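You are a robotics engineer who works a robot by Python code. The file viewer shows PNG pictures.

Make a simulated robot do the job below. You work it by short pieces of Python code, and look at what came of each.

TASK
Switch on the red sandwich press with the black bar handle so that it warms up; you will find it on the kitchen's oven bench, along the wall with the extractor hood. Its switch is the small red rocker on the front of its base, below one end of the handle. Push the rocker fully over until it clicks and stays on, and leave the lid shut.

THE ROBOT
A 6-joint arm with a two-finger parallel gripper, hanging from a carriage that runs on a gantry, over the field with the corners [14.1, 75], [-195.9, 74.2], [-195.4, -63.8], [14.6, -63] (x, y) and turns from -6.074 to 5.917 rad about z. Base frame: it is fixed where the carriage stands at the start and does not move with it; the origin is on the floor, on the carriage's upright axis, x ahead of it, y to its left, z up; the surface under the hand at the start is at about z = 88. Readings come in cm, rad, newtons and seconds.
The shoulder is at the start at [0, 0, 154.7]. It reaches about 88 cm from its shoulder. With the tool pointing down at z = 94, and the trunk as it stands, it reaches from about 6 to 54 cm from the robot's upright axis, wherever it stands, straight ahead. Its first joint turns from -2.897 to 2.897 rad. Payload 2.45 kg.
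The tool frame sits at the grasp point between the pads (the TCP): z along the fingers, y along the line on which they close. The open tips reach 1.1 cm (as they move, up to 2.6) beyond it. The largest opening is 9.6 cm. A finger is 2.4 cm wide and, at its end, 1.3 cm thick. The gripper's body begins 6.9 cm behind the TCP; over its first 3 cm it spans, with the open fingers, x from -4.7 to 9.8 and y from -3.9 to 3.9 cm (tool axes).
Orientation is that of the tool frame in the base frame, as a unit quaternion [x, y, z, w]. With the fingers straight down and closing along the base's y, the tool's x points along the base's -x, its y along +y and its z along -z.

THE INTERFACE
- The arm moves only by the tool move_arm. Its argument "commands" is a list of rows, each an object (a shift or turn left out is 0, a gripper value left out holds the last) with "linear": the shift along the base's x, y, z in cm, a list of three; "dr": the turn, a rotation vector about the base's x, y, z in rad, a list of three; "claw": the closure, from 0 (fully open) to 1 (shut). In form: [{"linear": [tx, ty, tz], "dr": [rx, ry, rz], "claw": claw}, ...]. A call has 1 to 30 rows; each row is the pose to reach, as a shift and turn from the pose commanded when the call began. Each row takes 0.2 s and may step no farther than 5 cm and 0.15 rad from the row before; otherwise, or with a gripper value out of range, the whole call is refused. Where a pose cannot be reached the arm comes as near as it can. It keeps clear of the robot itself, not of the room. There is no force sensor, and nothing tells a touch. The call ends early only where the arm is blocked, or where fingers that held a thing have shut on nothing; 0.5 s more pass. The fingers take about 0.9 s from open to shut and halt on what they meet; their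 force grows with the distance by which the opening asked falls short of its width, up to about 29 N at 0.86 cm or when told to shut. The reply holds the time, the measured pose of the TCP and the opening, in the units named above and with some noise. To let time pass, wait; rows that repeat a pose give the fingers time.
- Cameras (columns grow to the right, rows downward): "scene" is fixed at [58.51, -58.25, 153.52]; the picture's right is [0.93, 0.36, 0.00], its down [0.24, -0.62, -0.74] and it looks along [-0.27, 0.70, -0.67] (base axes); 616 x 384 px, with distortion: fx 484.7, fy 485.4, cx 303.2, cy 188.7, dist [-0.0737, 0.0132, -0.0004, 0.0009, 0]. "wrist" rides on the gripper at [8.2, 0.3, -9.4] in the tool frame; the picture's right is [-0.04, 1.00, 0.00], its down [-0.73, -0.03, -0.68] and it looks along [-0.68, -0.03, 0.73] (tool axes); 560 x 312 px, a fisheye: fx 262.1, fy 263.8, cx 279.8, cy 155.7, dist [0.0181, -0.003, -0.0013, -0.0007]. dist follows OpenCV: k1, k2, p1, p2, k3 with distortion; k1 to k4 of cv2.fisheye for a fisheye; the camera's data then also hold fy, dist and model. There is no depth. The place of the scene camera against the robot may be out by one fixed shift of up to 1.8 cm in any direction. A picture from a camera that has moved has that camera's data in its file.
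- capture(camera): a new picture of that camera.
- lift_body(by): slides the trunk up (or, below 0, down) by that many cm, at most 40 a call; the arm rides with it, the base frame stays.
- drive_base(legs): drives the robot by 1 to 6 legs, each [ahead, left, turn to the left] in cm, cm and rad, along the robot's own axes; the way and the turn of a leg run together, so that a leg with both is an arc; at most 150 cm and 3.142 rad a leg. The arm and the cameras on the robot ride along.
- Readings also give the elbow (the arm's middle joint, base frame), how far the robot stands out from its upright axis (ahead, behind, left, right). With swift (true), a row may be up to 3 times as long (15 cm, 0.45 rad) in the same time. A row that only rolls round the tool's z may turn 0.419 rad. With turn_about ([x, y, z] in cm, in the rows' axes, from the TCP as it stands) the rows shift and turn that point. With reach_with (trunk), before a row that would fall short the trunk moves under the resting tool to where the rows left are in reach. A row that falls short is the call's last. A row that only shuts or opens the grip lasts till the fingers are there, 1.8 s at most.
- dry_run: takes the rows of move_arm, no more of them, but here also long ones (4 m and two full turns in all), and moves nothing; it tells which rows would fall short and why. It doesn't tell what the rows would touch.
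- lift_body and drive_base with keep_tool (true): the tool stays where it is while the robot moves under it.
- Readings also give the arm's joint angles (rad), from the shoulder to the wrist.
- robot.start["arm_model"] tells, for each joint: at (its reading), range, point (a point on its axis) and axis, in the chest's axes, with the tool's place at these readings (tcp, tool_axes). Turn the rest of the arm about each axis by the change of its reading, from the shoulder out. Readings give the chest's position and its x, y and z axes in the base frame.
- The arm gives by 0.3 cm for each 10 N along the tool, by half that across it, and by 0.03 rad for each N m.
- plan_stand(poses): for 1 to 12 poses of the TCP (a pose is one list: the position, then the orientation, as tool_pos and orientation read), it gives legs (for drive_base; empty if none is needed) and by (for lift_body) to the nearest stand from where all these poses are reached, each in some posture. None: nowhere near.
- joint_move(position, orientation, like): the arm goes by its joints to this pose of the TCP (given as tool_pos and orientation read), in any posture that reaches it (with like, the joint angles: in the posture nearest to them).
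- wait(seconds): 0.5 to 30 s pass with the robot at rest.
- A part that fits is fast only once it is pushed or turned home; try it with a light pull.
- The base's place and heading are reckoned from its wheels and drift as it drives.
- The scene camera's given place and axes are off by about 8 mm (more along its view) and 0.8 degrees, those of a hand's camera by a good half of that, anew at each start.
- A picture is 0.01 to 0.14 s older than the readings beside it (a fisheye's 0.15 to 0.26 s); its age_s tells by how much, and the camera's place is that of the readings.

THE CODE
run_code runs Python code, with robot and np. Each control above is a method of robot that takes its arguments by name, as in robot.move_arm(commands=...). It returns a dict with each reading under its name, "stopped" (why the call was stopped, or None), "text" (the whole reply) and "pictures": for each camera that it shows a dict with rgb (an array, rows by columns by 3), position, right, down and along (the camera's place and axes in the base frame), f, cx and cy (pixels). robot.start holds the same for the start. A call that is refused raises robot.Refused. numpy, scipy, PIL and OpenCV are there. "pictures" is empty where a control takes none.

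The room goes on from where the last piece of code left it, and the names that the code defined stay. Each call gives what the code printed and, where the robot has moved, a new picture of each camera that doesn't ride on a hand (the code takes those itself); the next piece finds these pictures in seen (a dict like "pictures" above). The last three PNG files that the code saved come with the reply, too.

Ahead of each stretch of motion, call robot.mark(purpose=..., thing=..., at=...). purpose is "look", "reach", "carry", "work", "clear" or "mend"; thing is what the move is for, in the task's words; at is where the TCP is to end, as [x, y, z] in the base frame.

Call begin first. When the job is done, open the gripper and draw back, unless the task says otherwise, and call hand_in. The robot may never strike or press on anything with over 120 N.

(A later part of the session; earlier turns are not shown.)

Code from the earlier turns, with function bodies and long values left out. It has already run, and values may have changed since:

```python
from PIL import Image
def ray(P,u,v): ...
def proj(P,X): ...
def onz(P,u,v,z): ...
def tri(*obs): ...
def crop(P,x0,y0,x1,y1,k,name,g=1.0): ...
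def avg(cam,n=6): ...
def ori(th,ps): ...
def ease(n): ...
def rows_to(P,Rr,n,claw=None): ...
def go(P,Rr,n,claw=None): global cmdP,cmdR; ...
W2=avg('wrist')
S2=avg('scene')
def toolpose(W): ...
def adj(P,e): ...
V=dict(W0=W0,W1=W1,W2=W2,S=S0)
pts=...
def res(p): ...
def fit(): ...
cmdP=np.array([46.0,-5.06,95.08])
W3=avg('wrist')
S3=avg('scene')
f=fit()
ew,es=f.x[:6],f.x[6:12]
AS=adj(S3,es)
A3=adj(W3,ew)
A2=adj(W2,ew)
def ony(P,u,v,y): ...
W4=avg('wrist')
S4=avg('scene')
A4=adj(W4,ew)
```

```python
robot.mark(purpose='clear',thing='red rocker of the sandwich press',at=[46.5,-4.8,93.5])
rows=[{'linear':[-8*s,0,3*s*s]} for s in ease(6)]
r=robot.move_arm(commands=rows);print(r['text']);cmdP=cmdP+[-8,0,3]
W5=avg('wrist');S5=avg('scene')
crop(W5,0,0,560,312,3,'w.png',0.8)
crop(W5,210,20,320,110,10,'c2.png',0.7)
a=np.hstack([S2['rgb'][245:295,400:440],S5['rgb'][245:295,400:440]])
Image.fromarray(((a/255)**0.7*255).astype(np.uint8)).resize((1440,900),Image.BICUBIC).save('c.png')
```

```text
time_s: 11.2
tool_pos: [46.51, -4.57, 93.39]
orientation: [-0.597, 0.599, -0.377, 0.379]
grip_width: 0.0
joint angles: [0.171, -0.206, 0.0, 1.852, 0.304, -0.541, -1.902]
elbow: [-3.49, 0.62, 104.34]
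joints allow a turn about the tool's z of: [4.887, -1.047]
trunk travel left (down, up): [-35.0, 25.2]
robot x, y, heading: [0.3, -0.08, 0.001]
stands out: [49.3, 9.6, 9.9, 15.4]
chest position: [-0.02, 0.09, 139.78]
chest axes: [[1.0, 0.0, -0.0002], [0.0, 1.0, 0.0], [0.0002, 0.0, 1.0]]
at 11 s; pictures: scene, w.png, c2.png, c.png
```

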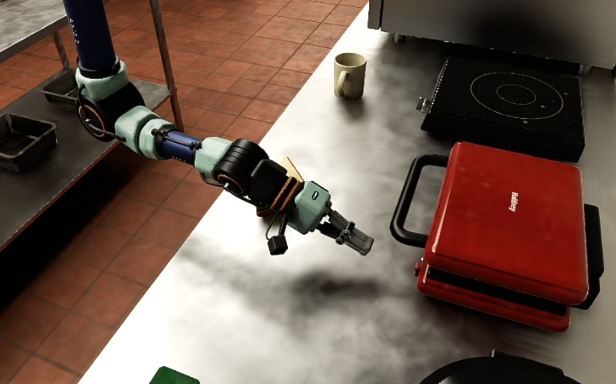

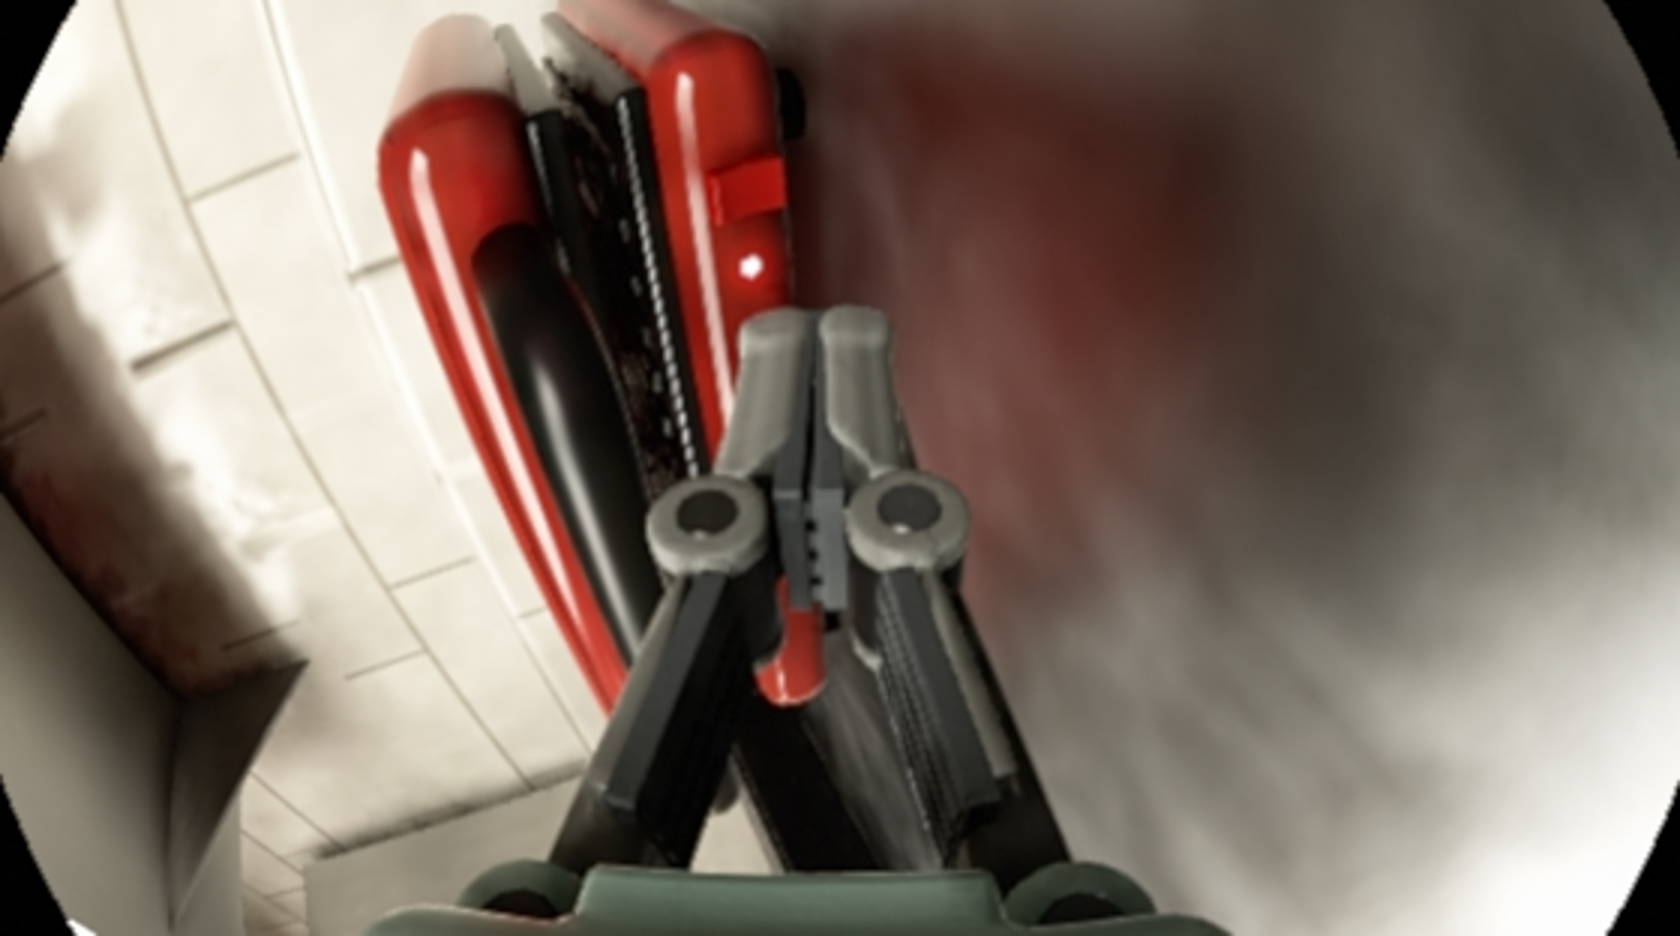

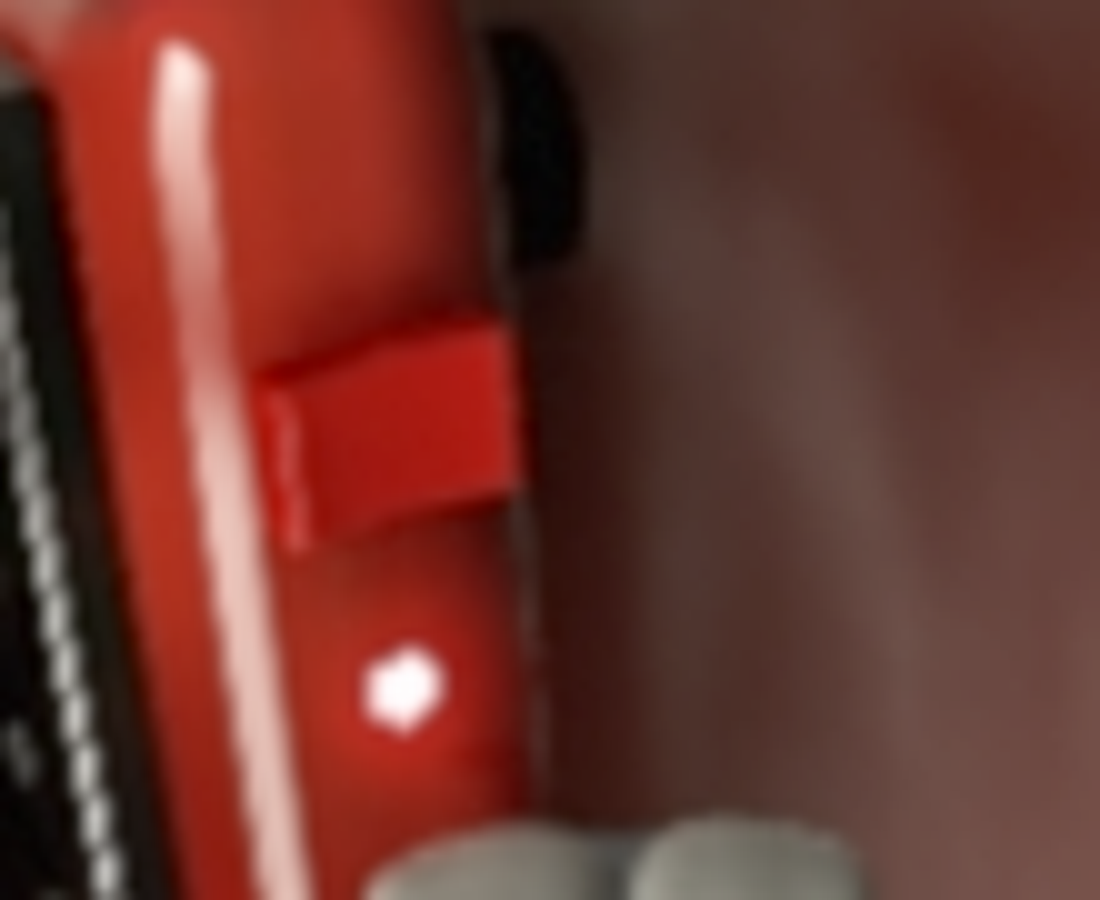

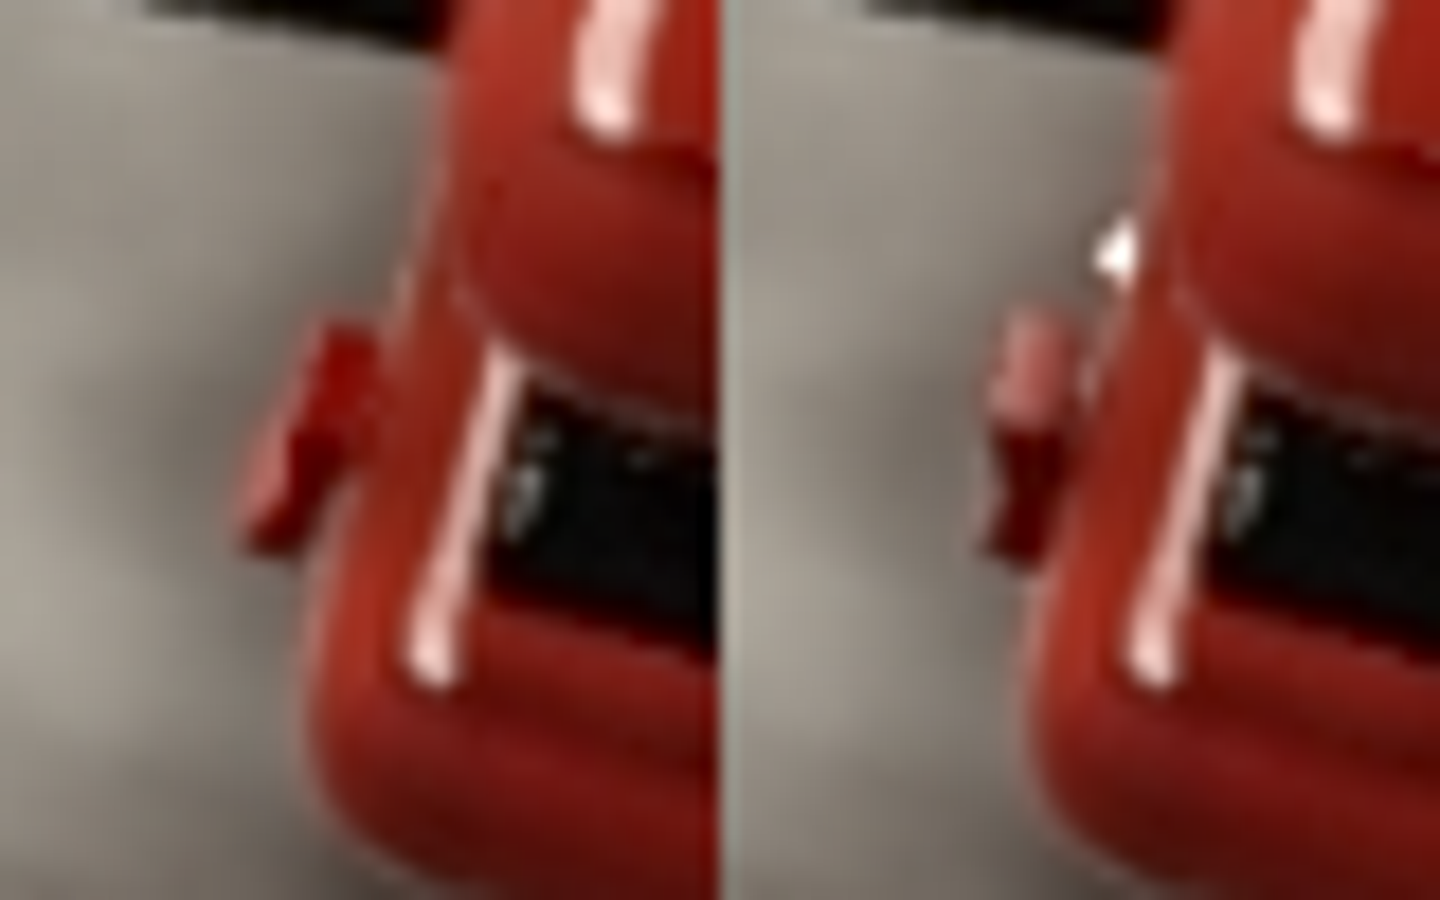

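```python
robot.mark(purpose='clear',thing='sandwich press',at=[42.5,-4.8,105.5])
rows=[{'linear':[-4*s,0,12*s],'claw':float(1-s)} for s in ease(7)]
d=robot.dry_run(commands=rows)['text'];print(d)
if 'every row' in d:
    r=robot.move_arm(commands=rows);print(r['text'])
W6=avg('wrist',3);crop(W6,0,0,560,312,3,'w.png',0.8)
```

```text
every row is in reach
time_s: 13.0
tool_pos: [42.25, -4.81, 105.53]
orientation: [-0.596, 0.598, -0.38, 0.379]
grip_width: 9.57
joint angles: [0.206, -0.276, 0.0, 2.304, 0.232, -0.916, -1.799]
elbow: [-6.03, 1.35, 104.76]
joints allow a turn about the tool's z of: [4.712, -1.222]
trunk travel left (down, up): [-35.0, 25.2]
robot x, y, heading: [0.3, -0.08, 0.001]
stands out: [45.9, 13.3, 9.9, 15.5]
chest position: [-0.02, 0.09, 139.78]
chest axes: [[1.0, 0.0, -0.0001], [0.0, 1.0, 0.0], [0.0001, 0.0, 1.0]]
at 13 s; pictures: scene, w.png
```

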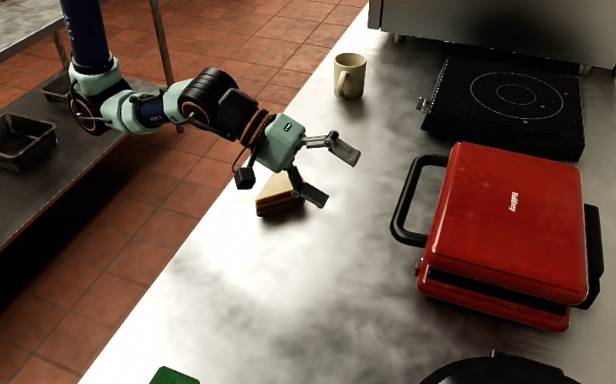

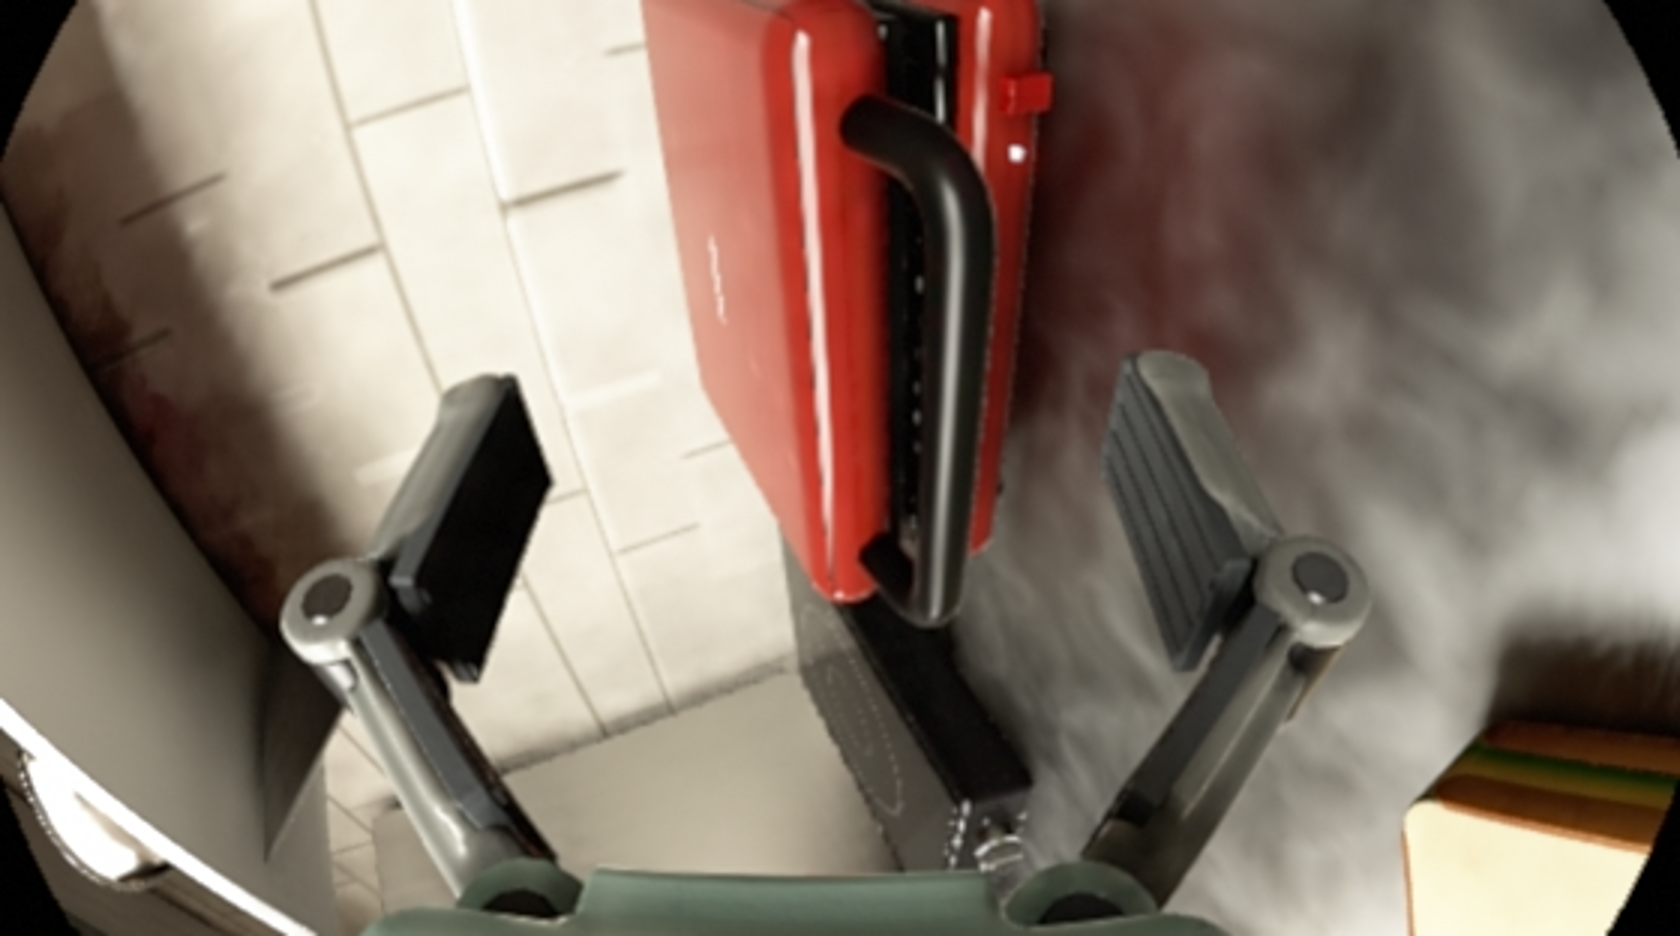

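Request:
hand_in()

```text
Handed in.
```

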